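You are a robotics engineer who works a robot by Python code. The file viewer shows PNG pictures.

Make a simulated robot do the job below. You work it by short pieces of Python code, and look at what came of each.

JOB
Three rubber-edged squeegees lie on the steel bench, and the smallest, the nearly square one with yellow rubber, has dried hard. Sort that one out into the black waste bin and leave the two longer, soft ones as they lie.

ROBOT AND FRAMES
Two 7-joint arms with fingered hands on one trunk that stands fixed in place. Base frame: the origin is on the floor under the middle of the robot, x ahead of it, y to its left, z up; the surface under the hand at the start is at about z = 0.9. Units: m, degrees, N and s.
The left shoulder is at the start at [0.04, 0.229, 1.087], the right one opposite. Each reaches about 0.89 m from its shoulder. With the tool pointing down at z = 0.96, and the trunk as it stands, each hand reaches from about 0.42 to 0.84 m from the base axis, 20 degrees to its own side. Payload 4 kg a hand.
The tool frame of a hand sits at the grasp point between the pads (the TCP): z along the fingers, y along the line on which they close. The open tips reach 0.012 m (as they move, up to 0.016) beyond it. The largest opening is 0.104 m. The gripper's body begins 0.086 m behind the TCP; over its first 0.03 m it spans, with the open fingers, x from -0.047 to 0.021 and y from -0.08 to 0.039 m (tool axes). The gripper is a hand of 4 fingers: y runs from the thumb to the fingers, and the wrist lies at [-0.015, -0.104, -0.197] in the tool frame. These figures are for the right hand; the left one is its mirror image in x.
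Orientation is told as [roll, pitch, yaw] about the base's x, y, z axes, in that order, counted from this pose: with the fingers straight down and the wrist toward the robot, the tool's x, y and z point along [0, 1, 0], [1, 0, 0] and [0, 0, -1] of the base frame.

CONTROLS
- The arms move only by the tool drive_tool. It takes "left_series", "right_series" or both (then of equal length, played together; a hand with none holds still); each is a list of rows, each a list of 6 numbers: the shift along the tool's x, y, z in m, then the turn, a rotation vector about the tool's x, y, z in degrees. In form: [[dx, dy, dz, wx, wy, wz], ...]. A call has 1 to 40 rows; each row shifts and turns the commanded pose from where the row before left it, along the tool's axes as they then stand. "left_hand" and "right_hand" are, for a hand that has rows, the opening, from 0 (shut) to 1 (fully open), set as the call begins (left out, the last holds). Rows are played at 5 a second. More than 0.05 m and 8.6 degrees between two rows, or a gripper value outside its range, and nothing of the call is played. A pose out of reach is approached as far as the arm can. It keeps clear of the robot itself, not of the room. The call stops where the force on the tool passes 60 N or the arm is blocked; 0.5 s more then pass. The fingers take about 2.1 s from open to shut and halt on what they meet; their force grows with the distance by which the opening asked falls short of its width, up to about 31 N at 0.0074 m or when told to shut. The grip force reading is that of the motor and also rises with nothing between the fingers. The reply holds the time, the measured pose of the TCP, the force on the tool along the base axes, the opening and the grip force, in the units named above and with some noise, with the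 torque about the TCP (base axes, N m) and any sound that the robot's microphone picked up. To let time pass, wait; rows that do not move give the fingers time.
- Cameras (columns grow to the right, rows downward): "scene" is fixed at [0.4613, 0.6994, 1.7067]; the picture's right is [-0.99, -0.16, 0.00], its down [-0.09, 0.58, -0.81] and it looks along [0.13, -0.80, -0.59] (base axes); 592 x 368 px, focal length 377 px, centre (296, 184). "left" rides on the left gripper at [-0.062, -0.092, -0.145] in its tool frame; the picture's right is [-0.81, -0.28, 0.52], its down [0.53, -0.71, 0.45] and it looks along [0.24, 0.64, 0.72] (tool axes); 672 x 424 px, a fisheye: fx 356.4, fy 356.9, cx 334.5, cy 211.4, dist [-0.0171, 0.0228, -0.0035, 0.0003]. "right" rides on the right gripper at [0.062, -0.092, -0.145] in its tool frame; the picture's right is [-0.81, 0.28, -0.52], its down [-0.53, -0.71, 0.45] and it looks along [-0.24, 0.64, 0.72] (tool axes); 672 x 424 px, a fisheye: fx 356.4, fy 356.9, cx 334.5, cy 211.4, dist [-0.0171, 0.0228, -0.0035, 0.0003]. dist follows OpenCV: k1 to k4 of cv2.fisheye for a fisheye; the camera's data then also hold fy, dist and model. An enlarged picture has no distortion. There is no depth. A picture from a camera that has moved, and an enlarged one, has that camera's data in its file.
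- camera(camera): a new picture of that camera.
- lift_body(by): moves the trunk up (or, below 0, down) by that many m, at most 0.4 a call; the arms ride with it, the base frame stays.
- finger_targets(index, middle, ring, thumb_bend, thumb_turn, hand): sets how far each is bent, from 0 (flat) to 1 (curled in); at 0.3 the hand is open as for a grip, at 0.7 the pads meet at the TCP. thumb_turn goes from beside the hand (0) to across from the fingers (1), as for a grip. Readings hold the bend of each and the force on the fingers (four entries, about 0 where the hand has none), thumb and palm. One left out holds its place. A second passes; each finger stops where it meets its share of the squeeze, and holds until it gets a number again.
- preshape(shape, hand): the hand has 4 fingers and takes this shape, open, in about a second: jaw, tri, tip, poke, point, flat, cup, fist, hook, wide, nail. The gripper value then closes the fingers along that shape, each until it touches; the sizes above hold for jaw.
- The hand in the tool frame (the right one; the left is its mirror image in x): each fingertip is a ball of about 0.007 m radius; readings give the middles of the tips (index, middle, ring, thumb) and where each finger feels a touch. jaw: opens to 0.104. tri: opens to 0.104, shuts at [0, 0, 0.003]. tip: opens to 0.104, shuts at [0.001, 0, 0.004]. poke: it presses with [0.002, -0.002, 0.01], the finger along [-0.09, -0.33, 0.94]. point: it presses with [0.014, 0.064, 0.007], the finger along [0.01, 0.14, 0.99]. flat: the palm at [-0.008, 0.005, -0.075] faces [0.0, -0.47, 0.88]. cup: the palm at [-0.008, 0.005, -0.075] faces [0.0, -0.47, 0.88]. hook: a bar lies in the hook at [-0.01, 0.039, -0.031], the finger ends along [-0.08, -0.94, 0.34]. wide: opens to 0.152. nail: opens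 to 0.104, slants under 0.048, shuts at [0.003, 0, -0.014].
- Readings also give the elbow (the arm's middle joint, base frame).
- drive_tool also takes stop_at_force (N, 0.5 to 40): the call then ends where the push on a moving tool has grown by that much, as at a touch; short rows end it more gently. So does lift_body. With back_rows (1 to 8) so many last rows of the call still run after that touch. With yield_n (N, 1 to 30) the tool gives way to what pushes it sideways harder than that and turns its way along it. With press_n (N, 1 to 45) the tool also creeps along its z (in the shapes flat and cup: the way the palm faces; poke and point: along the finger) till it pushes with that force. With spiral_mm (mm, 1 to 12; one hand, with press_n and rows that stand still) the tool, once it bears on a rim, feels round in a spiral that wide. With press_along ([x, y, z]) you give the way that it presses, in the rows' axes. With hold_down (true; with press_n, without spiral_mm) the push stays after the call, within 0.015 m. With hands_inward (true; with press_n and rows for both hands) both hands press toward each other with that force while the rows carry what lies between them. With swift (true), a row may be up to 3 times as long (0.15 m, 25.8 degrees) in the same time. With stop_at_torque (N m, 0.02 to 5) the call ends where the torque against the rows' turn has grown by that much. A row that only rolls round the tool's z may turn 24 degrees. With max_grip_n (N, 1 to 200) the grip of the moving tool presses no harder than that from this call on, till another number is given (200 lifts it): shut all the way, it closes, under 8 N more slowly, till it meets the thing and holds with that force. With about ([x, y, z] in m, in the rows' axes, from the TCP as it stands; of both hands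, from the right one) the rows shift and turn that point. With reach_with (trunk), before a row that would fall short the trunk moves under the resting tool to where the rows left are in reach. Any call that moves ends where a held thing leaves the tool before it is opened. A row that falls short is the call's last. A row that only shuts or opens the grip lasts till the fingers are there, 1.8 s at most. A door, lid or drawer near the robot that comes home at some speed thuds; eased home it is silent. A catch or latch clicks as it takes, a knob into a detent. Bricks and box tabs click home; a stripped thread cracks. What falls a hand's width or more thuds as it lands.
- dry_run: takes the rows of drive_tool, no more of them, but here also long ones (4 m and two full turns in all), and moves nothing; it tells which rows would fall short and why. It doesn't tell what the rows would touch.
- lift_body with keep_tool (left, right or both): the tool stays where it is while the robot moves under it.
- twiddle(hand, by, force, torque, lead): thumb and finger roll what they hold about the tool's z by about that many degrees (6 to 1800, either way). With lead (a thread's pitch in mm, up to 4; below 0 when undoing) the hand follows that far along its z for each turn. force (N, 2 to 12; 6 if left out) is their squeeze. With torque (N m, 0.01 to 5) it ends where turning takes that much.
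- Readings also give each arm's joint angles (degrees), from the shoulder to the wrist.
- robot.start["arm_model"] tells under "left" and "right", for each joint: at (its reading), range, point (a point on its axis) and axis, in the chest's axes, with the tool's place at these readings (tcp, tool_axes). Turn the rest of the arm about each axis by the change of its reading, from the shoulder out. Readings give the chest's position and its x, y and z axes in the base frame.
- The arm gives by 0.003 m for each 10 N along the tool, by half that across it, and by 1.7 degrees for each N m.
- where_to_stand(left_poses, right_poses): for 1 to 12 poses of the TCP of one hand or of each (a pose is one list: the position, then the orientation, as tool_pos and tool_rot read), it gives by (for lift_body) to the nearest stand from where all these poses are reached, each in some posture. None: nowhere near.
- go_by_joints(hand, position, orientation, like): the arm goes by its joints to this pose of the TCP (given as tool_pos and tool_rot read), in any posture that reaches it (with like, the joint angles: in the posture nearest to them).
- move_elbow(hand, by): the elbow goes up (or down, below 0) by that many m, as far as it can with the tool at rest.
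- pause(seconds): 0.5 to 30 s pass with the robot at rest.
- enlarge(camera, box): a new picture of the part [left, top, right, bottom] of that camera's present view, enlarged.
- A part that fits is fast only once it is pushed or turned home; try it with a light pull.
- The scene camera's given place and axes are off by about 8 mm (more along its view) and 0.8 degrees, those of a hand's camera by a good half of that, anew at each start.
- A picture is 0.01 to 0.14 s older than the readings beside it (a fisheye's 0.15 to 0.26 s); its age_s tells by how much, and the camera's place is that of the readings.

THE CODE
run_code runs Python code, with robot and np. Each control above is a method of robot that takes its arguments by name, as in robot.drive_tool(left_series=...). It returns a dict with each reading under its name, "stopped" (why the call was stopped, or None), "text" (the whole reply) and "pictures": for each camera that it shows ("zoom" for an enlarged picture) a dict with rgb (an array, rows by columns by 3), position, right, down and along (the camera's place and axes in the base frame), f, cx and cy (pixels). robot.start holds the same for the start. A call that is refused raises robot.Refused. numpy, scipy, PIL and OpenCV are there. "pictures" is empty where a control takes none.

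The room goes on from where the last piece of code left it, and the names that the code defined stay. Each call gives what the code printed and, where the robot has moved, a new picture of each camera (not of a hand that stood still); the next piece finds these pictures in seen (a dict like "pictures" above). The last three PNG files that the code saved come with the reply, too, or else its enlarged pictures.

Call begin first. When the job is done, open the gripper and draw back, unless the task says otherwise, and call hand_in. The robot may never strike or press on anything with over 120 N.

Request:
begin()

```text
The code runs in /workdir/runs/start0.
t: 0.0
left_tool_pos: [0.4575, 0.2479, 1.4665]
left_tool_rot: [0.0, 0.1, 0.2]
left_wrist_force: [0.1, 0.2, -0.4]
left_wrist_torque: [0.04, -0.02, -0.01]
left_width: 0.1037
left_finger_force: 0.0
left_shape: jaw
left_bend: [0.3, 0.3, 0.3, 0.3, 0.97]
left_finger forces: [0.1, 0.1, 0.0, 0.0, 0.0, 0.1]
left_fingertips: [[-0.0054, 0.0582, 0.0035], [0.0109, 0.0589, 0.0035], [0.0283, 0.0606, 0.0], [-0.001, -0.0582, 0.0024]]
left_joint angles: [152.1, 18.3, -85.1, 32.3, 92.1, -116.3, 15.6]
left_elbow: [0.1931, 0.3096, 1.3864]
right_tool_pos: [0.431, -0.1405, 1.4735]
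right_tool_rot: [0.0, -0.1, 0.0]
right_wrist_force: [-0.8, -0.2, -0.7]
right_wrist_torque: [0.01, -0.02, 0.02]
right_width: 0.1038
right_finger_force: 0.1
right_shape: jaw
right_bend: [0.3, 0.3, 0.3, 0.3, 0.97]
right_finger forces: [0.0, 0.0, 0.0, 0.0, 0.0, 0.1]
right_fingertips: [[0.0058, 0.0577, 0.0021], [-0.0112, 0.0595, 0.0035], [-0.0277, 0.0591, -0.0003], [0.0006, -0.059, 0.0019]]
right_joint angles: [155.0, 9.9, -87.3, 34.5, -80.1, 116.1, -152.5]
right_elbow: [0.1846, -0.2563, 1.4022]
trunk travel left (down, up): [-0.293, 0.214]
chest position: [0.0138, 0.0, 1.0867]
chest axes: [[0.9999, -0.0002, -0.0134], [0.0002, 1.0, 0.0], [0.0134, 0.0, 0.9999]]
at 0 s; pictures: scene, right, left
```

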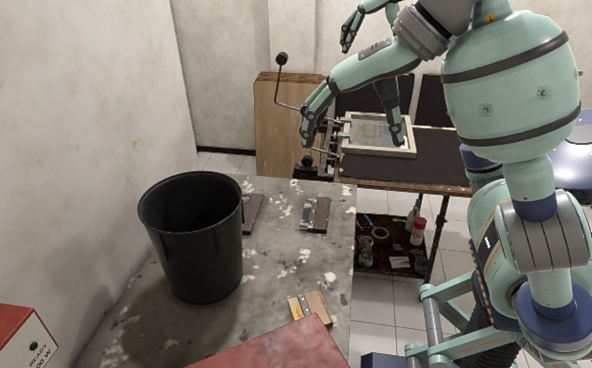

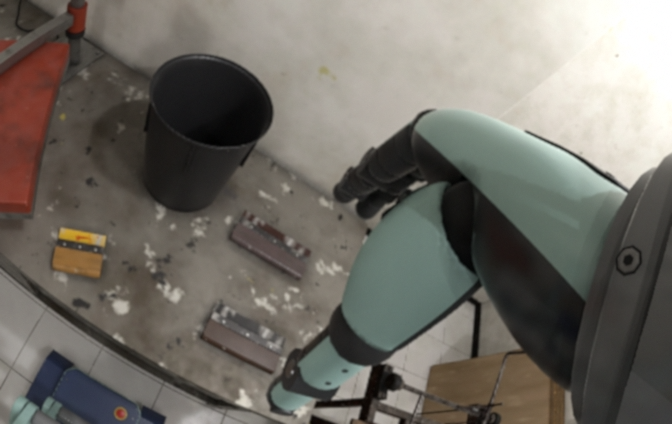

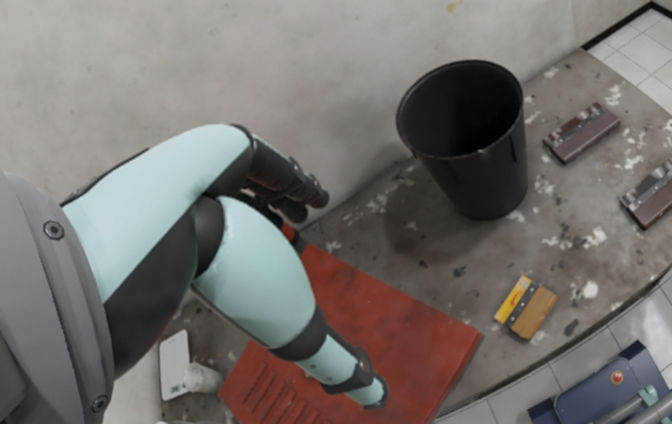

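```python
print(robot.start.keys())
for k,p in robot.start['pictures'].items():
    print(k,{a:(b if a!='rgb' else b.shape) for a,b in p.items()})
z1=robot.enlarge(camera='scene',box=[260,270,360,340])
z2=robot.enlarge(camera='left',box=[470,260,590,350])
z3=robot.enlarge(camera='right',box=[25,210,135,295])
for z in (z1,z2,z3):
    print({a:(b if a!='rgb' else b.shape) for a,b in z['pictures']['zoom'].items()})
print(robot.start['arm_model'])
```

```text
dict_keys(['stopped', 'text', 't', 'left_tool_pos', 'left_tool_rot', 'left_wrist_force', 'left_wrist_torque', 'left_width', 'left_finger_force', 'left_shape', 'left_bend', 'left_finger forces', 'left_fingertips', 'left_joint angles', 'left_elbow', 'right_tool_pos', 'right_tool_rot', 'right_wrist_force', 'right_wrist_torque', 'right_width', 'right_finger_force', 'right_shape', 'right_bend', 'right_finger forces', 'right_fingertips', 'right_joint angles', 'right_elbow', 'trunk travel left (down, up)', 'chest position', 'chest axes', 'pictures', 'arm_model'])
scene {'position': array([0.4613, 0.6994, 1.7067]), 'right': array([-0.9875, -0.1577,  0.    ]), 'down': array([-0.0931,  0.5828, -0.8072]), 'along': array([ 0.1273, -0.7971, -0.5902]), 'f': 376.7, 'cx': 296.0, 'cy': 184.0, 'age_s': 0.059, 'rgb': (368, 592, 3)}
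right {'position': array([ 0.3383, -0.0782,  1.6183]), 'right': array([ 0.2729, -0.8104,  0.5185]), 'down': array([-0.7134, -0.5321, -0.4562]), 'along': array([ 0.6455, -0.2454, -0.7232]), 'f': 356.4, 'cx': 334.5, 'cy': 211.4, 'fy': 356.9, 'dist': array([-0.0171,  0.0228, -0.0035,  0.0003]), 'model': 'fisheye', 'age_s': 0.224, 'rgb': (424, 672, 3)}
left {'position': array([0.3661, 0.1856, 1.6116]), 'right': array([-0.2741, -0.8101, -0.5182]), 'down': array([-0.715 ,  0.5321, -0.4536]), 'along': array([ 0.6432,  0.2462, -0.7251]), 'f': 356.4, 'cx': 334.5, 'cy': 211.4, 'fy': 356.9, 'dist': array([-0.0171,  0.0228, -0.0035,  0.0003]), 'model': 'fisheye', 'age_s': 0.206, 'rgb': (424, 672, 3)}
{'position': array([0.4613, 0.6994, 1.7067]), 'right': array([-0.9875, -0.1577,  0.    ]), 'down': array([-0.0931,  0.5828, -0.8072]), 'along': array([ 0.1273, -0.7971, -0.5902]), 'f': 1980.3, 'cx': 222.4, 'cy': -452.1, 'age_s': 0.059, 'rgb': (368, 592, 3)}
{'position': array([0.3661, 0.1856, 1.6116]), 'right': array([-0.2741, -0.8101, -0.5182]), 'down': array([-0.715 ,  0.5321, -0.4536]), 'along': array([ 0.6432,  0.2462, -0.7251]), 'f': 1259.7, 'cx': -508.3, 'cy': -74.7, 'age_s': 0.206, 'rgb': (672, 672, 3)}
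{'position': array([ 0.3383, -0.0782,  1.6183]), 'right': array([ 0.2729, -0.8104,  0.5185]), 'down': array([-0.7134, -0.5321, -0.4562]), 'along': array([ 0.6455, -0.2454, -0.7232]), 'f': 1143.8, 'cx': 1391.4, 'cy': 151.4, 'age_s': 0.224, 'rgb': (672, 672, 3)}
{'left': {'at': [152.15, 18.29, -85.11, 32.3, 92.14, -116.28, 15.57], 'range': [[-66.0, 170.0], [-23.0, 147.0], [-147.0, 147.0], [2.0, 144.0], [-164.0, 164.0], [-115.0, 115.0], [-172.0, 172.0]], 'point': [[0.0254, 0.1579, 0.0007], [0.0254, 0.2289, 0.0007], [0.0701, 0.2613, 0.0881], [0.1764, 0.3082, 0.3016], [0.2222, 0.3134, 0.3964], [0.3082, 0.2619, 0.5861], [0.3424, 0.262, 0.543]], 'axis': [[0.0, -1.0, 0.0], [-0.8903, 0.0, 0.4553], [-0.4323, -0.3139, -0.8453], [0.8993, -0.081, -0.4298], [-0.4009, 0.2403, -0.8841], [-0.2083, -0.9636, -0.1674], [-0.6224, -0.0015, 0.7827]], 'slides': [False, False, False, False, False, False, False], 'tcp': [0.4177, 0.2472, 0.3916], 'tool_axes': [[-0.0019, 1.0, 0.0004], [0.9997, 0.0019, 0.026], [0.026, 0.0004, -0.9997]]}, 'right': {'at': [155.02, 9.9, -87.33, 34.46, -80.1, 116.08, -152.48], 'range': [[-66.0, 170.0], [-23.0, 147.0], [-147.0, 147.0], [2.0, 144.0], [-164.0, 164.0], [-115.0, 115.0], [-172.0, 172.0]], 'point': [[0.0254, -0.1579, 0.0007], [0.0254, -0.2289, 0.0007], [0.0672, -0.2467, 0.0936], [0.1654, -0.2582, 0.3156], [0.2069, -0.2439, 0.4115], [0.2817, -0.1549, 0.5917], [0.3161, -0.155, 0.5488]], 'axis': [[0.0, -1.0, 0.0], [0.9121, 0.0, -0.41], [0.4039, -0.1719, 0.8985], [-0.9144, -0.0459, 0.4023], [0.3489, 0.415, 0.8403], [-0.3597, 0.8872, -0.2889], [0.624, -0.0015, -0.7815]], 'slides': [False, False, False, False, False, False, False], 'tcp': [0.3917, -0.1402, 0.3975], 'tool_axes': [[0.0016, 1.0, -0.0006], [0.9996, -0.0016, 0.028], [0.028, -0.0007, -0.9996]]}}
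at 0 s; pictures: 002_zoom.png, 003_zoom.png, 004_zoom.png
```

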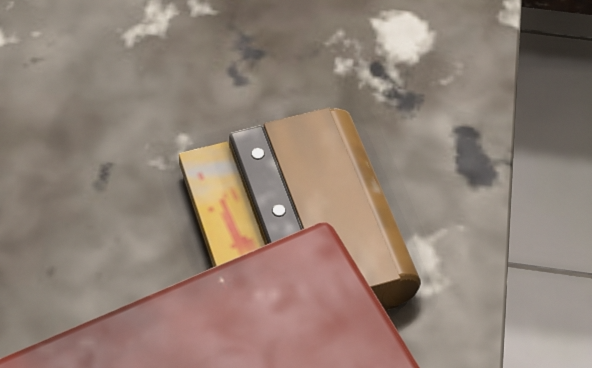

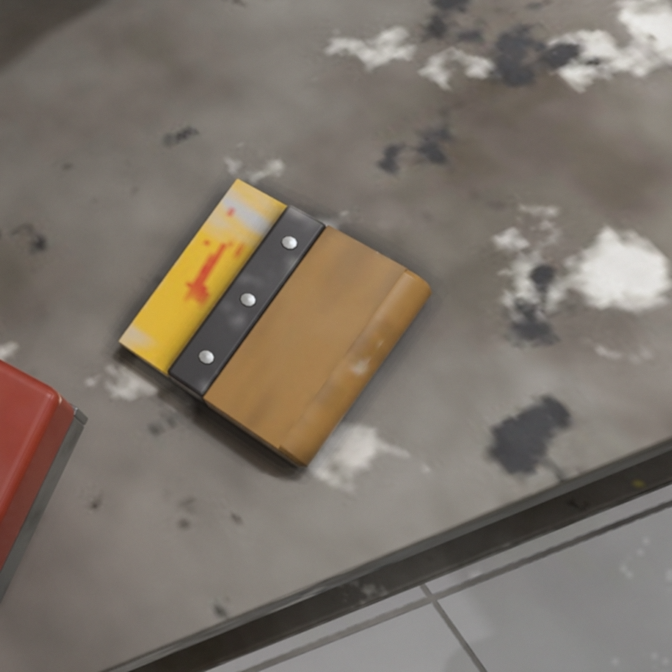

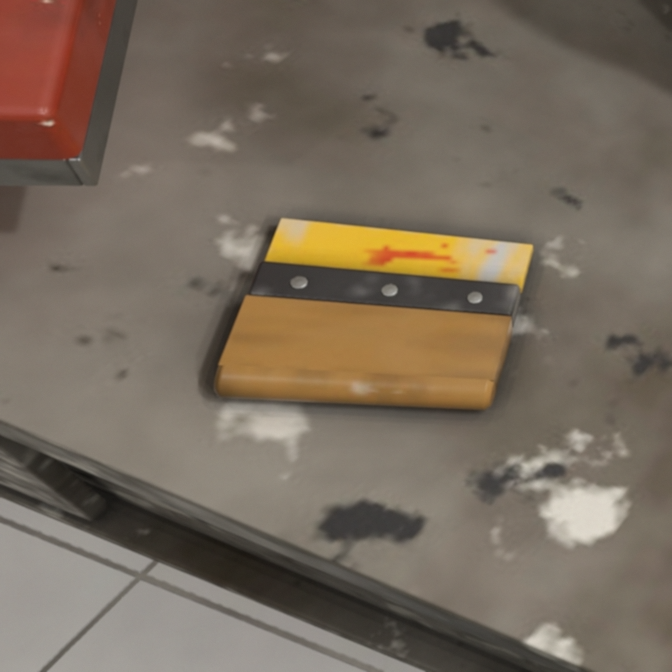

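```python
import cv2
from PIL import Image
from scipy.spatial.transform import Rotation as Rot
np.set_printoptions(precision=4,suppress=True)
def ray(p,u,v):
    if p.get('model')=='fisheye':
        K=np.array([[p['f'],0,p['cx']],[0,p['fy'],p['cy']],[0,0,1.]])
        x,y=cv2.fisheye.undistortPoints(np.array([[[u,v]]],float),K,np.array(p['dist'],float))[0,0]
    else:
        x=(u-p['cx'])/p['f'];y=(v-p['cy'])/p['f']
    d=x*np.array(p['right'])+y*np.array(p['down'])+np.array(p['along'])
    return np.array(p['position']),d/np.linalg.norm(d)
def tri(*obs):
    A=np.zeros((3,3));b=np.zeros(3);rs=[ray(*o) for o in obs]
    for o,d in rs:
        M=np.eye(3)-np.outer(d,d);A+=M;b+=M@o
    X=np.linalg.solve(A,b)
    return X,np.array([np.linalg.norm(np.cross(X-o,d)) for o,d in rs])
def onz(p,u,v,z):
    o,d=ray(p,u,v);return o+d*(z-o[2])/d[2]
def proj(p,X):
    X=np.array(X,float)-p['position'];c=np.array([X@p['right'],X@p['down'],X@p['along']])
    if p.get('model')=='fisheye':
        r=np.hypot(c[0],c[1]);th=np.arctan2(r,c[2]);k=p['dist']
        td=th*(1+k[0]*th**2+k[1]*th**4+k[2]*th**6+k[3]*th**8)
        return np.array([p['cx']+p['f']*td*c[0]/r,p['cy']+p['fy']*td*c[1]/r])
    return np.array([p['cx']+p['f']*c[0]/c[2],p['cy']+p['f']*c[1]/c[2]])
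S,L,R=[z['pictures']['zoom'] for z in (z1,z2,z3)]
print('rivet far',tri((S,258,153),(L,290,242),(R,475,297)), tri((L,290,242),(R,475,297)))
print('rivet mid',tri((S,279,210),(L,248,299),(R,390,290)), tri((L,248,299),(R,390,290)))
print('rivet 3',tri((L,206,357),(R,299,282)))
print('rub corner -y',tri((S,180,153),(L,237,180),(R,533,244)))
print('rub corner +y',tri((L,120,342),(R,281,218)))
print('wood corner strip -y',tri((S,264,125),(L,326,226),(R,513,316)))
print('wood corner strip +y',tri((L,204,398),(R,246,295)))
print('wood corner bulb -y',tri((S,331,109),(L,407,269),(R,492,380)))
print('wood corner bulb +y',tri((S,400,275),(L,279,446),(R,221,365)))
print('red corner',tri((S,325,225),(L,55,395),(R,50,124)))
print('steel corner',tri((L,86,417),(R,97,184)))
P0=robot.start['pictures']
zs=robot.enlarge(camera='scene',box=[120,160,360,310])
zl=robot.enlarge(camera='left',box=[380,40,560,230])
zr=robot.enlarge(camera='right',box=[120,40,300,220])
```

```text
rivet far (array([0.5361, 0.1131, 0.922 ]), array([0.0029, 0.0064, 0.0048])) (array([0.5286, 0.11  , 0.9482]), array([0.0021, 0.0021]))
rivet mid (array([0.5217, 0.1432, 0.9224]), array([0.0029, 0.0062, 0.005 ])) (array([0.5148, 0.1392, 0.9479]), array([0.0023, 0.0023]))
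rivet 3 (array([0.5007, 0.1684, 0.9485]), array([0.0024, 0.0024]))
rub corner -y (array([0.5741, 0.1136, 0.9146]), array([0.0026, 0.0059, 0.0041]))
rub corner +y (array([0.5229, 0.1965, 0.944 ]), array([0.0021, 0.0021]))
wood corner strip -y (array([0.5362, 0.095 , 0.9194]), array([0.0025, 0.0055, 0.004 ]))
wood corner strip +y (array([0.4863, 0.179 , 0.9488]), array([0.0024, 0.0024]))
wood corner bulb -y (array([0.5052, 0.0807, 0.9203]), array([0.003 , 0.0064, 0.0047]))
wood corner bulb +y (array([0.4629, 0.169 , 0.9232]), array([0.0032, 0.0059, 0.0056]))
red corner (array([0.4927, 0.2319, 1.041 ]), array([0.003 , 0.0051, 0.0059]))
steel corner (array([0.4864, 0.2234, 1.0108]), array([0.0027, 0.0027]))
at 0 s; pictures: 005_zoom.png, 006_zoom.png, 007_zoom.png
```

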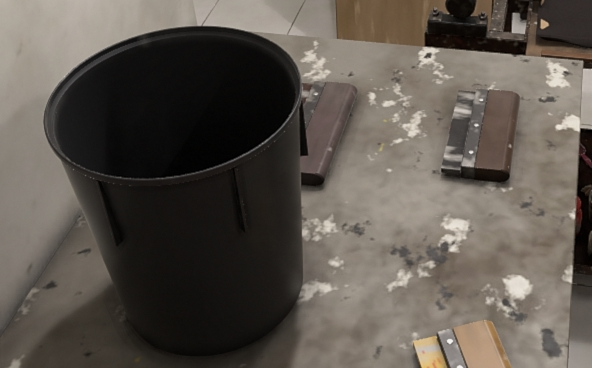

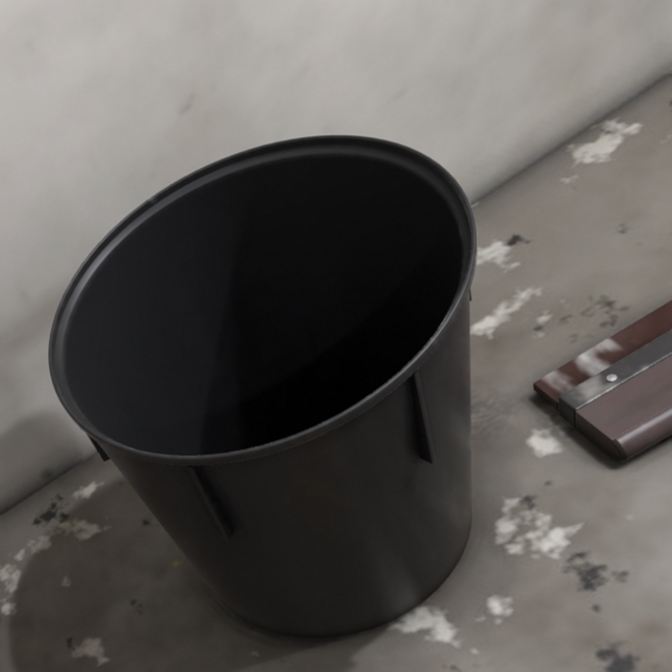

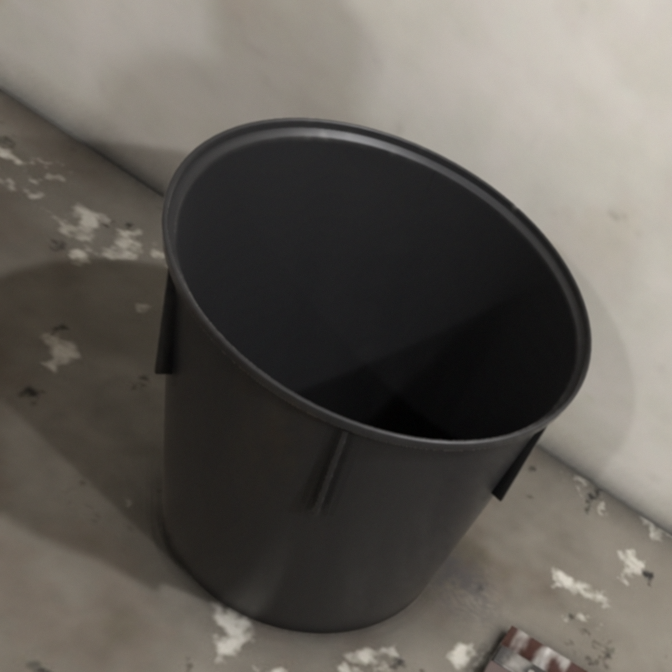

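```python
from scipy.optimize import least_squares
Sb,Lb,Rb=[z['pictures']['zoom'] for z in (zs,zl,zr)]
rimS=[(44,122),(60,82),(110,46),(170,28),(215,26),(270,40),(298,70),(301,95),(280,138),(220,172),(150,186),(95,178),(55,155)]
rimL=[(49,350),(70,285),(150,200),(250,150),(340,135),(420,155),(465,200),(477,250),(455,320),(400,385),(300,442),(200,465),(120,455),(70,415)]
rimR=[(164,215),(180,165),(230,130),(300,118),(400,137),(500,193),(565,265),(591,345),(575,400),(520,437),(450,447),(350,430),(260,385),(190,305)]
def res(x):
    r=[]
    for p,pts in ((Sb,rimS),(Lb,rimL),(Rb,rimR)):
        for u,v in pts:
            X=onz(p,u,v,x[2]);r.append(np.hypot(X[0]-x[0],X[1]-x[1])-x[3])
    return r
s=least_squares(res,[0.75,0.05,1.15,0.12]);print(s.x,np.std(s.fun))
for z in (0.92,0.93):
  for nm,p,pts in (('L',L,[(237,180),(120,342),(326,226),(204,398),(407,269),(279,446),(431,288),(305,466)]),('R',R,[(533,244),(281,218),(513,316),(246,295),(492,380),(221,365),(490,408),(216,393)])):
    Q=np.array([onz(p,*q,z) for q in pts]);print(nm,z);print(Q[:,:2].T)
    print('w',[np.linalg.norm(Q[i]-Q[i+1]).round(4) for i in (0,2,4,6)],'len',np.linalg.norm(Q[0]-Q[6]),np.linalg.norm(Q[1]-Q[7]), np.degrees(np.arctan2(*(Q[3]-Q[2])[[1,0]])))
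# red unit
print('red left cam', [onz(P0['left'],*q,1.04) for q in [(478,328),(303,243),(432,420),(220,392)]])
print('red right cam', [onz(P0['right'],*q,1.04) for q in [(24,205),(68,43),(0,207)]])
print('red scene', [onz(P0['scene'],*q,1.04) for q in [(316,313),(188,367),(347,367)]])
print('bench edge',[onz(P0['scene'],*q,0.9) for q in [(357,186),(349,355),(245,175),(80,360),(150,250)]])
```

```text
[0.8116 0.0613 1.1653 0.1206] 0.004686130704373933
L 0.92
[[0.5732 0.5308 0.5371 0.4941 0.5066 0.4647 0.4958 0.4539]
 [0.1083 0.1967 0.0896 0.1785 0.0743 0.1631 0.0717 0.1589]]
w [np.float64(0.098), np.float64(0.0988), np.float64(0.0982), np.float64(0.0968)] len 0.08567898603495724 0.08564088584111772 115.84496309158824
R 0.92
[[0.571  0.5272 0.5343 0.4902 0.5031 0.4598 0.4913 0.449 ]
 [0.1161 0.2062 0.0985 0.1901 0.0849 0.1745 0.0768 0.1671]]
w [np.float64(0.1002), np.float64(0.1017), np.float64(0.0994), np.float64(0.0997)] len 0.08884864317545649 0.08747380599709446 115.75736124372781
L 0.93
[[0.5702 0.5284 0.5347 0.4922 0.5046 0.4633 0.4939 0.4527]
 [0.1095 0.1965 0.091  0.1786 0.0759 0.1635 0.0733 0.1593]]
w [np.float64(0.0966), np.float64(0.0973), np.float64(0.0968), np.float64(0.0954)] len 0.08444013429934476 0.08440258500478012 115.84496309158823
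R 0.93
[[0.5676 0.5245 0.5315 0.488  0.5007 0.4581 0.4891 0.4474]
 [0.1133 0.2021 0.096  0.1862 0.0826 0.1709 0.0745 0.1636]]
w [np.float64(0.0988), np.float64(0.1002), np.float64(0.098), np.float64(0.0983)] len 0.0875762868361259 0.08622113800343703 115.75736124372784
red left cam [array([0.5006, 0.2254, 1.04  ]), array([0.8459, 0.476 , 1.04  ]), array([0.3973, 0.3525, 1.04  ]), array([0.6025, 0.7967, 1.04  ])]
red right cam [array([0.4853, 0.2406, 1.04  ]), array([0.8367, 0.4867, 1.04  ]), array([0.4546, 0.2754, 1.04  ])]
red scene [array([0.4944, 0.2333, 1.04  ]), array([0.7091, 0.3813, 1.04  ]), array([0.4263, 0.3361, 1.04  ])]
bench edge [array([ 0.4164, -0.4127,  0.9   ]), array([0.4158, 0.2316, 0.9   ]), array([ 0.8332, -0.4164,  0.9   ]), array([1.0034, 0.3372, 0.9   ]), array([1.0057, 0.0005, 0.9   ])]
at 0 s; pictures: none, as the robot has not moved
```

```python
B0=np.array([[0,1,0],[1,0,0],[0,0,-1.]]).T
def Rm(rpy): return Rot.from_euler('xyz',rpy,degrees=True).as_matrix()@B0
last=robot.start
def rows_to(h,pos,rpy,frm=None,step=0.03,astep=6,n=None):
    p0,R0=frm if frm is not None else (np.array(last[h+'_tool_pos']),Rm(last[h+'_tool_rot']))
    p1=np.array(pos,float);R1=Rm(rpy)
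    rv=Rot.from_matrix(R0.T@R1).as_rotvec()
    if n is None: n=int(max(1,np.ceil(np.linalg.norm(p1-p0)/step),np.ceil(np.degrees(np.linalg.norm(rv))/astep)))
    rows=[];Rc=R0.copy()
    for i in range(n):
        rows.append([*map(float,Rc.T@(p1-p0)/n),*map(float,np.degrees(rv)/n)])
        Rc=Rc@Rot.from_rotvec(rv/n).as_matrix()
    return rows
for h,yaw in (('left',-12),('right',20)):
    for pitch in (0,-10,-20,-30):
        for z in (1.10,1.22):
            r=robot.where_to_stand(**{h+'_poses':[[0.805,0.06,z,0,pitch,yaw]]})
            print(h,pitch,z,r['text'])
    print(h,robot.where_to_stand(**{h+'_poses':[[0.512,0.135,0.912,0,0,26]]})['text'])
    print(robot.dry_run(**{h+'_series':rows_to(h,[0.49,0.11,1.15],[0,0,26])})['text'])
```

```text
left 0 1.1 by: None
left 0 1.22 by: None
left -10 1.1 by: None
left -10 1.22 by: None
left -20 1.1 by: 0.1
left -20 1.22 by: 0.2
left -30 1.1 by: 0.1
left -30 1.22 by: 0.2
left by: 0.0
every row is in reach
left fingertips at the last pose, as now bent (base frame): [[0.545, 0.129, 1.148], [0.538, 0.145, 1.147], [0.532, 0.161, 1.151], [0.437, 0.083, 1.148]]
right 0 1.1 by: None
right 0 1.22 by: None
right -10 1.1 by: None
right -10 1.22 by: None
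right -20 1.1 by: None
right -20 1.22 by: None
right -30 1.1 by: 0.1
right -30 1.22 by: None
right by: 0.0
every row is in reach
right fingertips at the last pose, as now bent (base frame): [[0.539, 0.141, 1.147], [0.548, 0.126, 1.146], [0.555, 0.111, 1.15], [0.437, 0.084, 1.148]]
at 0 s; pictures: scene
```

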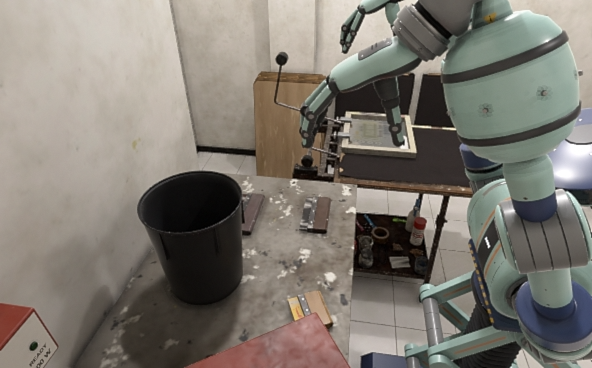

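```python
def show(r,h='left'):
    print('stopped',r['stopped'],'t',r['t'])
    for k in ('tool_pos','tool_rot','wrist_force','wrist_torque','width','finger_force','finger forces','joint angles','elbow'):
        print(' ',k,r.get(h+'_'+k))
    print('  chest',r.get('chest position'))
def go(h,pos,rpy,step=0.03,astep=6,n=None,tail=0,**kw):
    global last
    rows=rows_to(h,pos,rpy,step=step,astep=astep,n=n)+[[0]*6]*tail
    r=robot.drive_tool(**{h+'_series':rows},**kw);last=r;show(r,h);return r
r=go('left',[0.48,0.16,1.30],[0,0,15])
last=robot.lift_body(by=0.14,keep_tool='left');print(last['text'])
```

```text
stopped None t 2.7
  tool_pos [0.4782, 0.1579, 1.3031]
  tool_rot [0.1, -0.5, 14.7]
  wrist_force [0.1, -0.3, 0.4]
  wrist_torque [0.0, 0.0, -0.01]
  width 0.1037
  finger_force 0.1
  finger forces [0.1, 0.0, 0.1, 0.0, 0.0, 0.0]
  joint angles [146.1, 31.2, -94.5, 85.1, 100.2, -103.9, 65.0]
  elbow [0.2149, 0.3812, 1.3392]
  chest [0.0139, -0.0006, 1.0868]
t: 5.4
left_tool_pos: [0.4788, 0.158, 1.3012]
left_tool_rot: [0.1, -0.5, 14.7]
left_wrist_force: [0.4, 0.2, 0.0]
left_wrist_torque: [-0.02, -0.02, -0.01]
left_width: 0.1037
left_finger_force: 0.1
left_shape: jaw
left_bend: [0.3, 0.3, 0.3, 0.3, 0.97]
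left_finger forces: [0.0, 0.0, 0.1, 0.0, 0.0, 0.0]
left_fingertips: [[-0.0054, 0.0582, 0.0035], [0.0109, 0.0589, 0.0035], [0.0283, 0.0606, 0.0], [-0.001, -0.0582, 0.0024]]
left_joint angles: [138.4, 40.6, -98.7, 111.1, 94.2, -94.1, 81.3]
left_elbow: [0.2276, 0.4324, 1.4336]
right_tool_pos: [0.431, -0.1411, 1.6132]
right_tool_rot: [-0.1, 0.0, 0.0]
right_wrist_force: [-1.0, -0.6, -0.2]
right_wrist_torque: [0.01, -0.01, -0.01]
right_width: 0.1038
right_finger_force: 0.2
right_shape: jaw
right_bend: [0.3, 0.3, 0.3, 0.3, 0.97]
right_finger forces: [0.0, 0.1, 0.0, 0.0, 0.0, 0.0]
right_fingertips: [[0.0058, 0.0577, 0.0021], [-0.0112, 0.0595, 0.0035], [-0.0277, 0.0591, -0.0003], [0.0006, -0.059, 0.0019]]
right_joint angles: [155.2, 10.2, -87.4, 35.2, -79.8, 116.2, -152.1]
right_elbow: [0.182, -0.2619, 1.5436]
trunk travel left (down, up): [-0.433, 0.074]
chest position: [0.0156, -0.0007, 1.2263]
chest axes: [[0.9999, -0.0001, -0.0134], [0.0001, 1.0, 0.0], [0.0134, 0.0, 0.9999]]
at 5 s; pictures: scene, right, left
```

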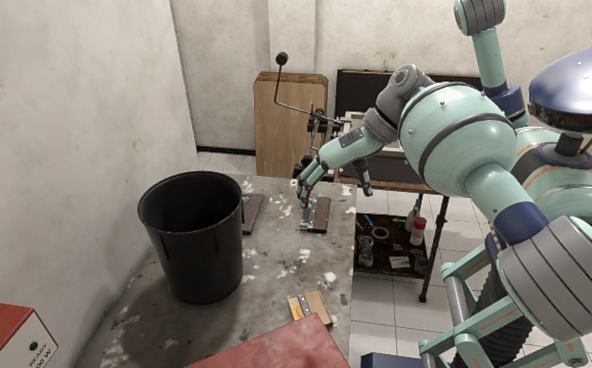

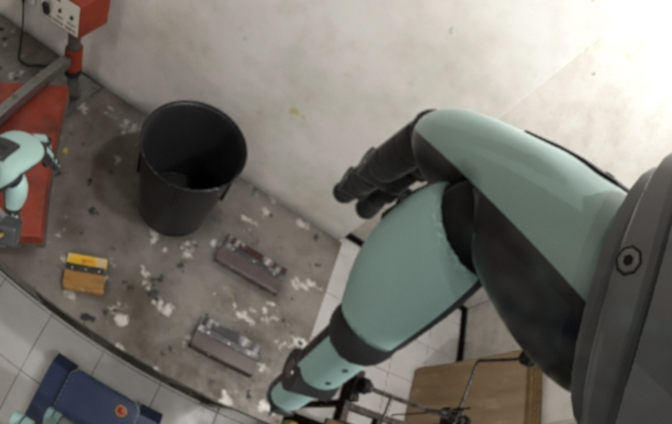

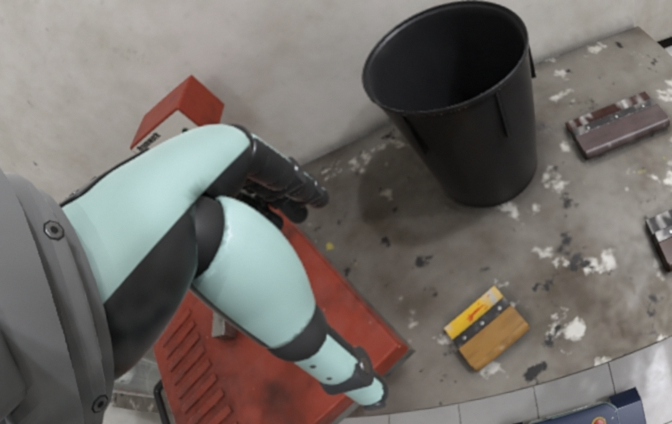

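```python
za=robot.enlarge(camera='left',box=[430,270,545,385]);La=za['pictures']['zoom']
r=go('left',[0.515,0.125,1.10],[0,0,26],tail=2)
zb=robot.enlarge(camera='left',box=[330,200,530,400]);Lb2=zb['pictures']['zoom']
```

```text
stopped None t 7.7
  tool_pos [0.5132, 0.1222, 1.0997]
  tool_rot [-0.2, 0.4, 26.1]
  wrist_force [-0.2, -0.9, -0.8]
  wrist_torque [0.02, 0.02, 0.0]
  width 0.1037
  finger_force 0.2
  finger forces [0.0, 0.0, 0.1, 0.0, 0.0, 0.1]
  joint angles [120.9, 32.1, -111.6, 118.7, 75.3, -86.1, 111.3]
  elbow [0.3088, 0.3885, 1.3758]
  chest [0.0164, -0.0017, 1.2284]
at 8 s; pictures: scene, left, 032_zoom.png, 034_zoom.png
```

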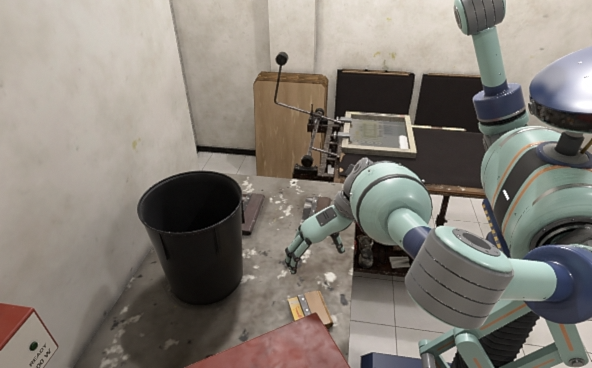

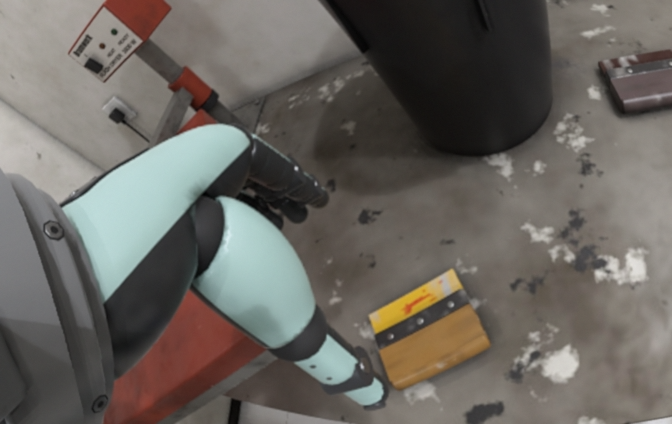

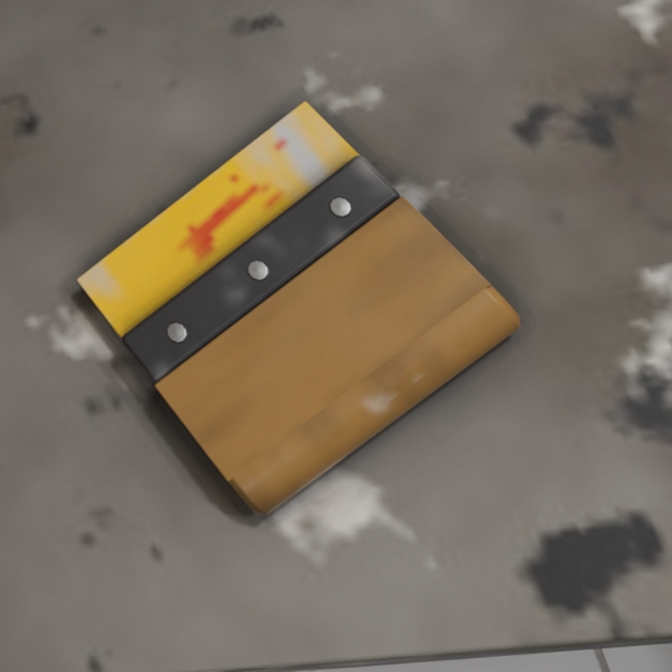

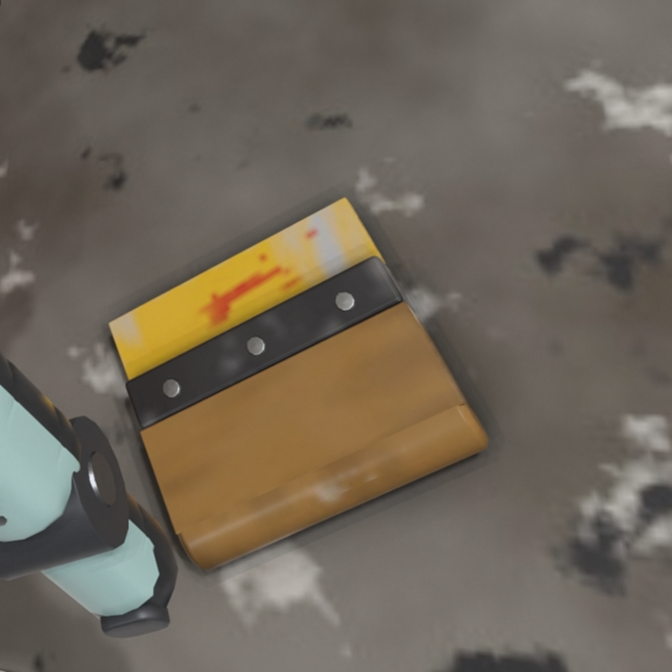

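```python
pts={'riv-':[(290,242),(341,207),(345,300)],'riv0':[(248,299),(258,270),(256,346)],'riv+':[(206,357),(177,332),(171,388)],
'rub-':[(237,180),(305,101),(346,197)],'rub+':[(120,342),(78,282),(109,324)],
'wood-':[(326,226),(400,198),(405,302)],'wood+':[(204,398),(157,385),(142,430)],
'bulb-':[(407,269),(490,286),(465,404)],'bulb+':[(279,446),(231,478),(177,534)],
'end-':[(431,288),(520,322),(488,443)],'end+':[(305,466),(263,514),(205,570)],
'spot':[(181,135),(257,22),(329,122)]}
T={}
for k,v in pts.items():
    X,e=tri((L,*v[0]),(La,*v[1]),(Lb2,*v[2]));T[k]=X;print(k,X,e)
z4=robot.enlarge(camera='scene',box=[275,280,345,335])
```

```text
riv- [0.541  0.1058 0.9161] [0.0023 0.0007 0.0017]
riv0 [0.5266 0.1364 0.9156] [0.0021 0.0009 0.0013]
riv+ [0.5122 0.1671 0.9155] [0.0022 0.0011 0.0015]
rub- [0.5802 0.1061 0.9064] [0.0028 0.001  0.0019]
rub+ [0.5359 0.1966 0.9081] [0.0022 0.0007 0.0018]
wood- [0.5416 0.0881 0.9105] [0.0021 0.0006 0.0015]
wood+ [0.4978 0.1782 0.9134] [0.0025 0.001  0.0019]
bulb- [0.5105 0.0729 0.9112] [0.002  0.0008 0.0013]
bulb+ [0.4671 0.1628 0.9167] [0.0019 0.0014 0.0011]
end- [0.5009 0.0688 0.902 ] [0.0017 0.0007 0.0012]
end+ [0.4578 0.1582 0.9035] [0.0017 0.0011 0.0011]
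spot [0.6153 0.1132 0.8965] [0.0024 0.0013 0.0012]
at 8 s; pictures: 036_zoom.png
```

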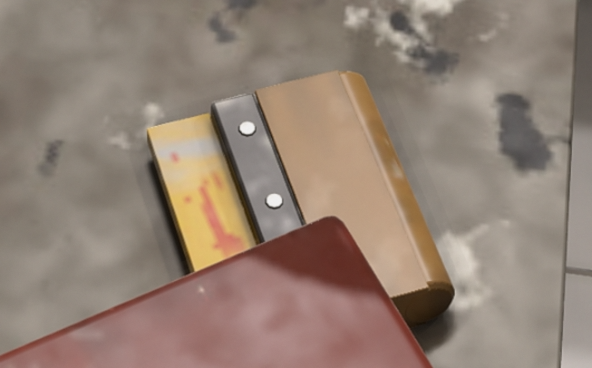

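```python
r=go('left',[0.521,0.128,0.955],[0,0,25.7],step=0.02,tail=2,stop_at_force=6)
zc=robot.enlarge(camera='left',box=[230,130,530,424]);Lc=zc['pictures']['zoom']
z5=robot.enlarge(camera='scene',box=[250,230,400,340])
z6=robot.enlarge(camera='right',box=[10,200,150,340])
```

```text
stopped None t 14.1
  tool_pos [0.5219, 0.1317, 0.9554]
  tool_rot [0.2, -0.1, 25.5]
  wrist_force [-0.3, 0.3, 0.3]
  wrist_torque [0.01, -0.02, 0.0]
  width 0.1037
  finger_force 0.0
  finger forces [0.0, 0.1, 0.0, 0.0, 0.1, 0.1]
  joint angles [106.1, 29.7, -121.3, 117.9, 56.3, -79.9, 121.2]
  elbow [0.343, 0.3754, 1.2987]
  chest [0.0173, -0.0015, 1.2268]
at 14 s; pictures: scene, left, 038_zoom.png, 039_zoom.png, 040_zoom.png
```

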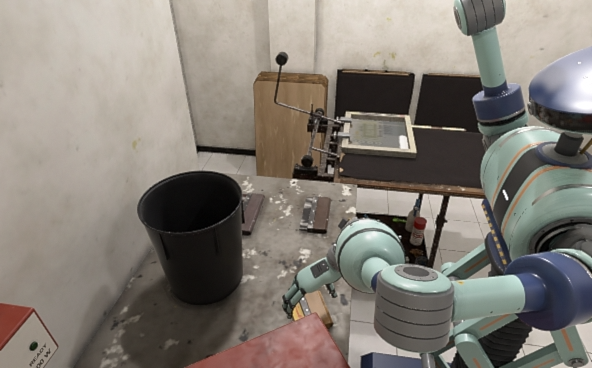

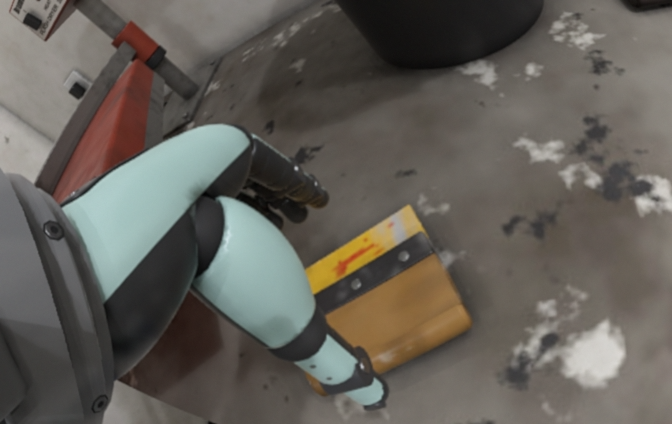

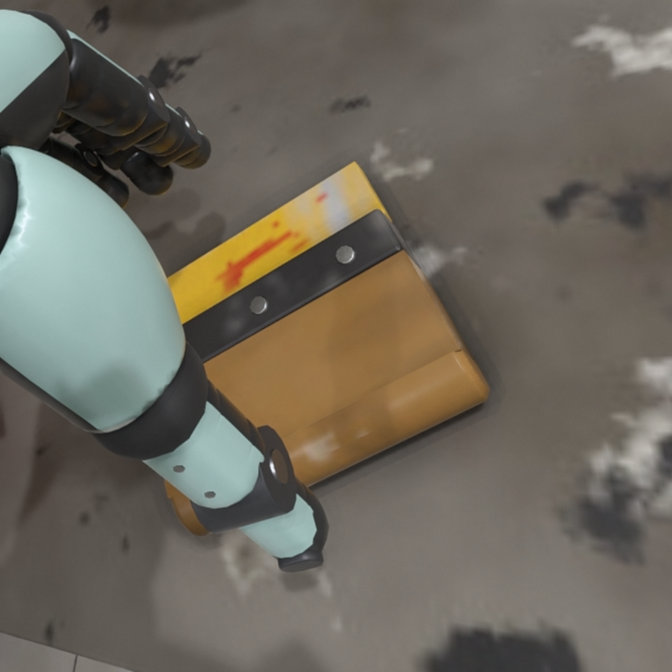

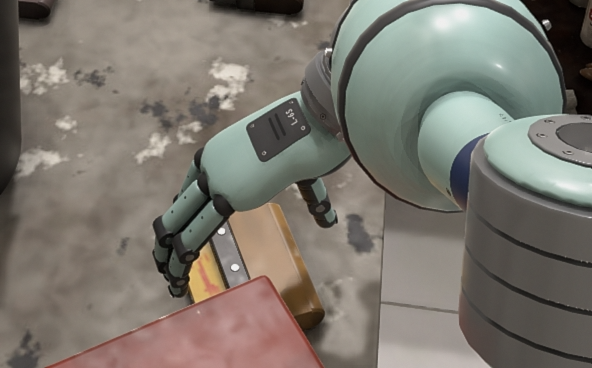

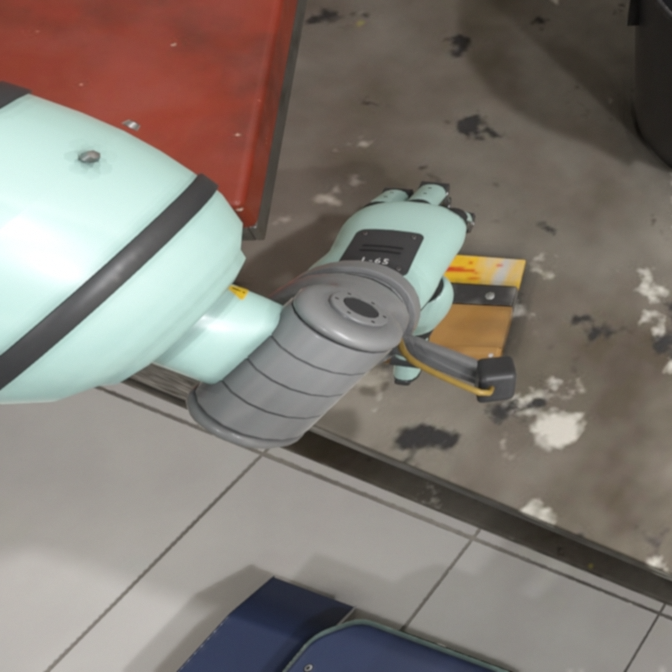

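```python
p=np.array(last['left_tool_pos']);Rc=Rm(last['left_tool_rot'])
for t in last['left_fingertips']:
    print(t,proj(Lc,p+Rc@np.array(t)))
new={'riv-':(345,254),'riv0':(259,305),'rub-':(355,161),'wood-':(405,250),'bulb-':(461,350),'end-':(489,398),'spot':(349,104)}
for k,v in new.items():
    X,e=tri((La,*pts[k][1]),(Lb2,*pts[k][2]),(Lc,*v));print(k,X,e,'tool',Rc.T@(X-p))
for q in [(355,161),(168,277)]: print('rubber edge',Rc.T@(onz(Lc,*q,0.909)-p))
for q in [(487,402),(400,445),(310,487),(205,533)]: print('end',Rc.T@(onz(Lc,*q,0.906)-p))
```

```text
[-0.0054, 0.0582, 0.0035] [191.3042 144.3048]
[0.0109, 0.0589, 0.0035] [153.8621 168.0612]
[0.0283, 0.0606, 0.0] [108.8116 186.1981]
[-0.001, -0.0582, 0.0024] [298.3127 503.3714]
riv- [0.539  0.104  0.9295] [0.001  0.0012 0.0006] tool [-0.0325  0.0034  0.0258]
riv0 [0.5255 0.134  0.9274] [0.001  0.001  0.0007] tool [0.0004 0.0041 0.028 ]
rub- [0.5769 0.1041 0.9205] [0.0008 0.0013 0.0006] tool [-0.0487  0.0377  0.0348]
wood- [0.539  0.0866 0.9264] [0.0012 0.0013 0.0008] tool [-0.0482 -0.004   0.0288]
bulb- [0.5088 0.0722 0.9283] [0.0011 0.0013 0.001 ] tool [-0.0482 -0.0375  0.0268]
end- [0.4997 0.0685 0.9164] [0.0007 0.0012 0.0009] tool [-0.0476 -0.0473  0.0387]
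spot [0.6124 0.1119 0.9063] [0.0004 0.0011 0.0009] tool [-0.0571  0.0731  0.049 ]
rubber edge [-0.0473  0.0465  0.0463]
rubber edge [0.0395 0.0469 0.0466]
end [-0.045  -0.0449  0.0492]
end [-0.0174 -0.0451  0.0493]
end [ 0.0131 -0.0447  0.0494]
end [ 0.052  -0.0434  0.0495]
at 14 s; pictures: none, as the robot has not moved
```

```python
last=robot.drive_tool(left_series=[[-0.003,-0.002,0.015,0,0,0],[0,0,0.005,0,0,0],[0]*6],stop_at_force=3);show(last)
last=robot.drive_tool(left_series=[[0,0,0.002,0,0,0]]*16,stop_at_force=2.5);print(last['text'])
zd=robot.enlarge(camera='left',box=[230,130,530,424])
```

```text
stopped None t 15.2
  tool_pos [0.5213, 0.1276, 0.9357]
  tool_rot [0.2, 0.0, 25.5]
  wrist_force [0.8, -0.2, 0.0]
  wrist_torque [0.03, 0.0, 0.05]
  width 0.1037
  finger_force 0.1
  finger forces [0.1, 0.1, 0.0, 0.1, 0.1, 0.0]
  joint angles [103.4, 28.4, -121.8, 116.6, 54.0, -79.7, 122.7]
  elbow [0.3463, 0.3723, 1.285]
  chest [0.0174, -0.0015, 1.2268]
t: 18.6
left_tool_pos: [0.5232, 0.1278, 0.9107]
left_tool_rot: [0.2, -0.1, 25.5]
left_wrist_force: [-0.2, -0.1, -0.1]
left_wrist_torque: [-0.01, 0.01, 0.02]
left_width: 0.1037
left_finger_force: 0.0
left_shape: jaw
left_bend: [0.3, 0.3, 0.3, 0.3, 0.97]
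left_finger forces: [0.1, 0.2, 0.1, 0.0, 0.1, 0.1]
left_fingertips: [[-0.0054, 0.0582, 0.0035], [0.0109, 0.0589, 0.0035], [0.0283, 0.0606, 0.0], [-0.001, -0.0582, 0.0024]]
left_joint angles: [101.3, 27.5, -123.6, 115.2, 51.4, -78.3, 124.3]
left_elbow: [0.3522, 0.3625, 1.2752]
right_tool_pos: [0.4308, -0.1409, 1.613]
right_tool_rot: [-0.1, 0.0, 0.0]
right_wrist_force: [0.4, 0.2, 0.8]
right_wrist_torque: [0.0, 0.0, -0.01]
right_width: 0.1038
right_finger_force: 0.0
right_shape: jaw
right_bend: [0.3, 0.3, 0.3, 0.3, 0.97]
right_finger forces: [0.1, 0.1, 0.0, 0.0, 0.0, 0.0]
right_fingertips: [[0.0058, 0.0577, 0.0021], [-0.0112, 0.0595, 0.0035], [-0.0277, 0.0591, -0.0003], [0.0006, -0.059, 0.0019]]
right_joint angles: [155.3, 9.9, -87.5, 34.4, -79.9, 116.3, -152.5]
right_elbow: [0.1837, -0.2578, 1.5367]
left joints allow a turn about the tool's z of: [70.0, -80.0]
trunk travel left (down, up): [-0.432, 0.075]
chest position: [0.0166, 0.0004, 1.227]
chest axes: [[0.9999, 0.0, -0.0138], [0.0, 1.0, 0.0], [0.0138, 0.0, 0.9999]]
stopped in row 14 (left hand): the force on the tool changed by as much as was asked; the commanded pose now lies on the row's line, as far along as the tool got
at 19 s; pictures: scene, left, 044_zoom.png
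```

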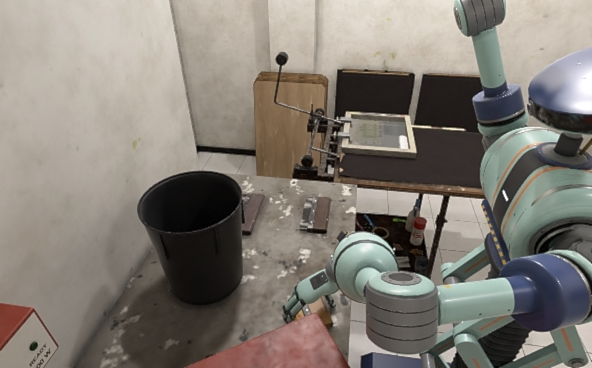

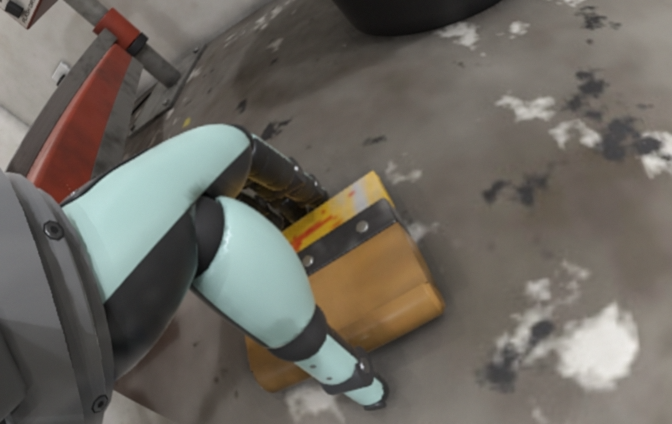

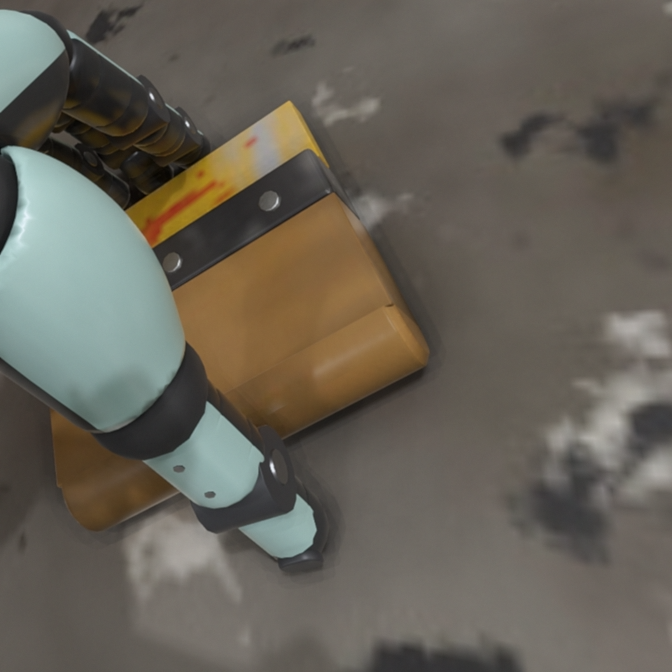

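```python
last=robot.drive_tool(left_series=[[0,0,-0.002,0,0,0],[0]*6]);show(last)
last=robot.drive_tool(left_series=[[0]*6]*8,left_hand=0,max_grip_n=14);print(last['text'])
zd=robot.enlarge(camera='left',box=[230,130,530,424])
```

```text
stopped None t 19.2
  tool_pos [0.522, 0.1281, 0.9139]
  tool_rot [0.2, 0.0, 25.5]
  wrist_force [0.7, -0.4, -0.1]
  wrist_torque [-0.01, -0.02, 0.01]
  width 0.1037
  finger_force 0.0
  finger forces [0.0, 0.0, 0.0, 0.1, 0.0, 0.0]
  joint angles [101.5, 27.6, -123.4, 115.5, 51.7, -78.5, 124.2]
  elbow [0.3521, 0.3672, 1.2721]
  chest [0.0165, 0.0004, 1.227]
t: 21.8
left_tool_pos: [0.5223, 0.1276, 0.914]
left_tool_rot: [0.2, 0.0, 25.5]
left_wrist_force: [0.2, 0.0, 0.0]
left_mean force: [0.06, 0.02, -0.05]
left_wrist_torque: [0.02, -0.05, 0.0]
left_width: 0.0822
left_finger_force: 13.9
left_shape: jaw
left_bend: [0.39, 0.38, 0.38, 0.38, 0.98]
left_finger forces: [7.6, 3.8, 2.4, 0.0, 13.8, 0.0]
left_fingertips: [[-0.0063, 0.0478, 0.0034], [0.0108, 0.0489, 0.004], [0.0281, 0.0491, 0.0004], [-0.0002, -0.0497, 0.0028]]
left_touch: [[-0.0063, 0.0431, 0.0044], [0.0105, 0.0441, 0.004], [0.0282, 0.0454, -0.0004], [-0.0016, -0.0437, 0.002]]
left_joint angles: [101.5, 27.6, -123.4, 115.3, 51.7, -78.4, 124.1]
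left_elbow: [0.3521, 0.3672, 1.2721]
right_tool_pos: [0.4304, -0.1407, 1.6131]
right_tool_rot: [-0.1, 0.0, 0.0]
right_wrist_force: [-0.3, -0.1, 0.2]
right_mean force: [0.05, 0.08, 0.09]
right_wrist_torque: [0.03, -0.02, -0.05]
right_width: 0.1038
right_finger_force: 0.0
right_shape: jaw
right_bend: [0.3, 0.3, 0.3, 0.3, 0.97]
right_finger forces: [0.1, 0.0, 0.0, 0.0, 0.0, 0.1]
right_fingertips: [[0.0058, 0.0577, 0.0021], [-0.0112, 0.0595, 0.0035], [-0.0277, 0.0591, -0.0003], [0.0006, -0.059, 0.0019]]
right_joint angles: [155.3, 9.9, -87.5, 34.4, -79.8, 116.3, -152.5]
right_elbow: [0.1837, -0.2578, 1.5367]
left joints allow a turn about the tool's z of: [70.0, -80.0]
trunk travel left (down, up): [-0.432, 0.075]
chest position: [0.0164, 0.0005, 1.227]
chest axes: [[0.9999, 0.0, -0.0136], [0.0, 1.0, 0.0], [0.0136, 0.0, 0.9999]]
at 22 s; pictures: scene, left, 048_zoom.png
```

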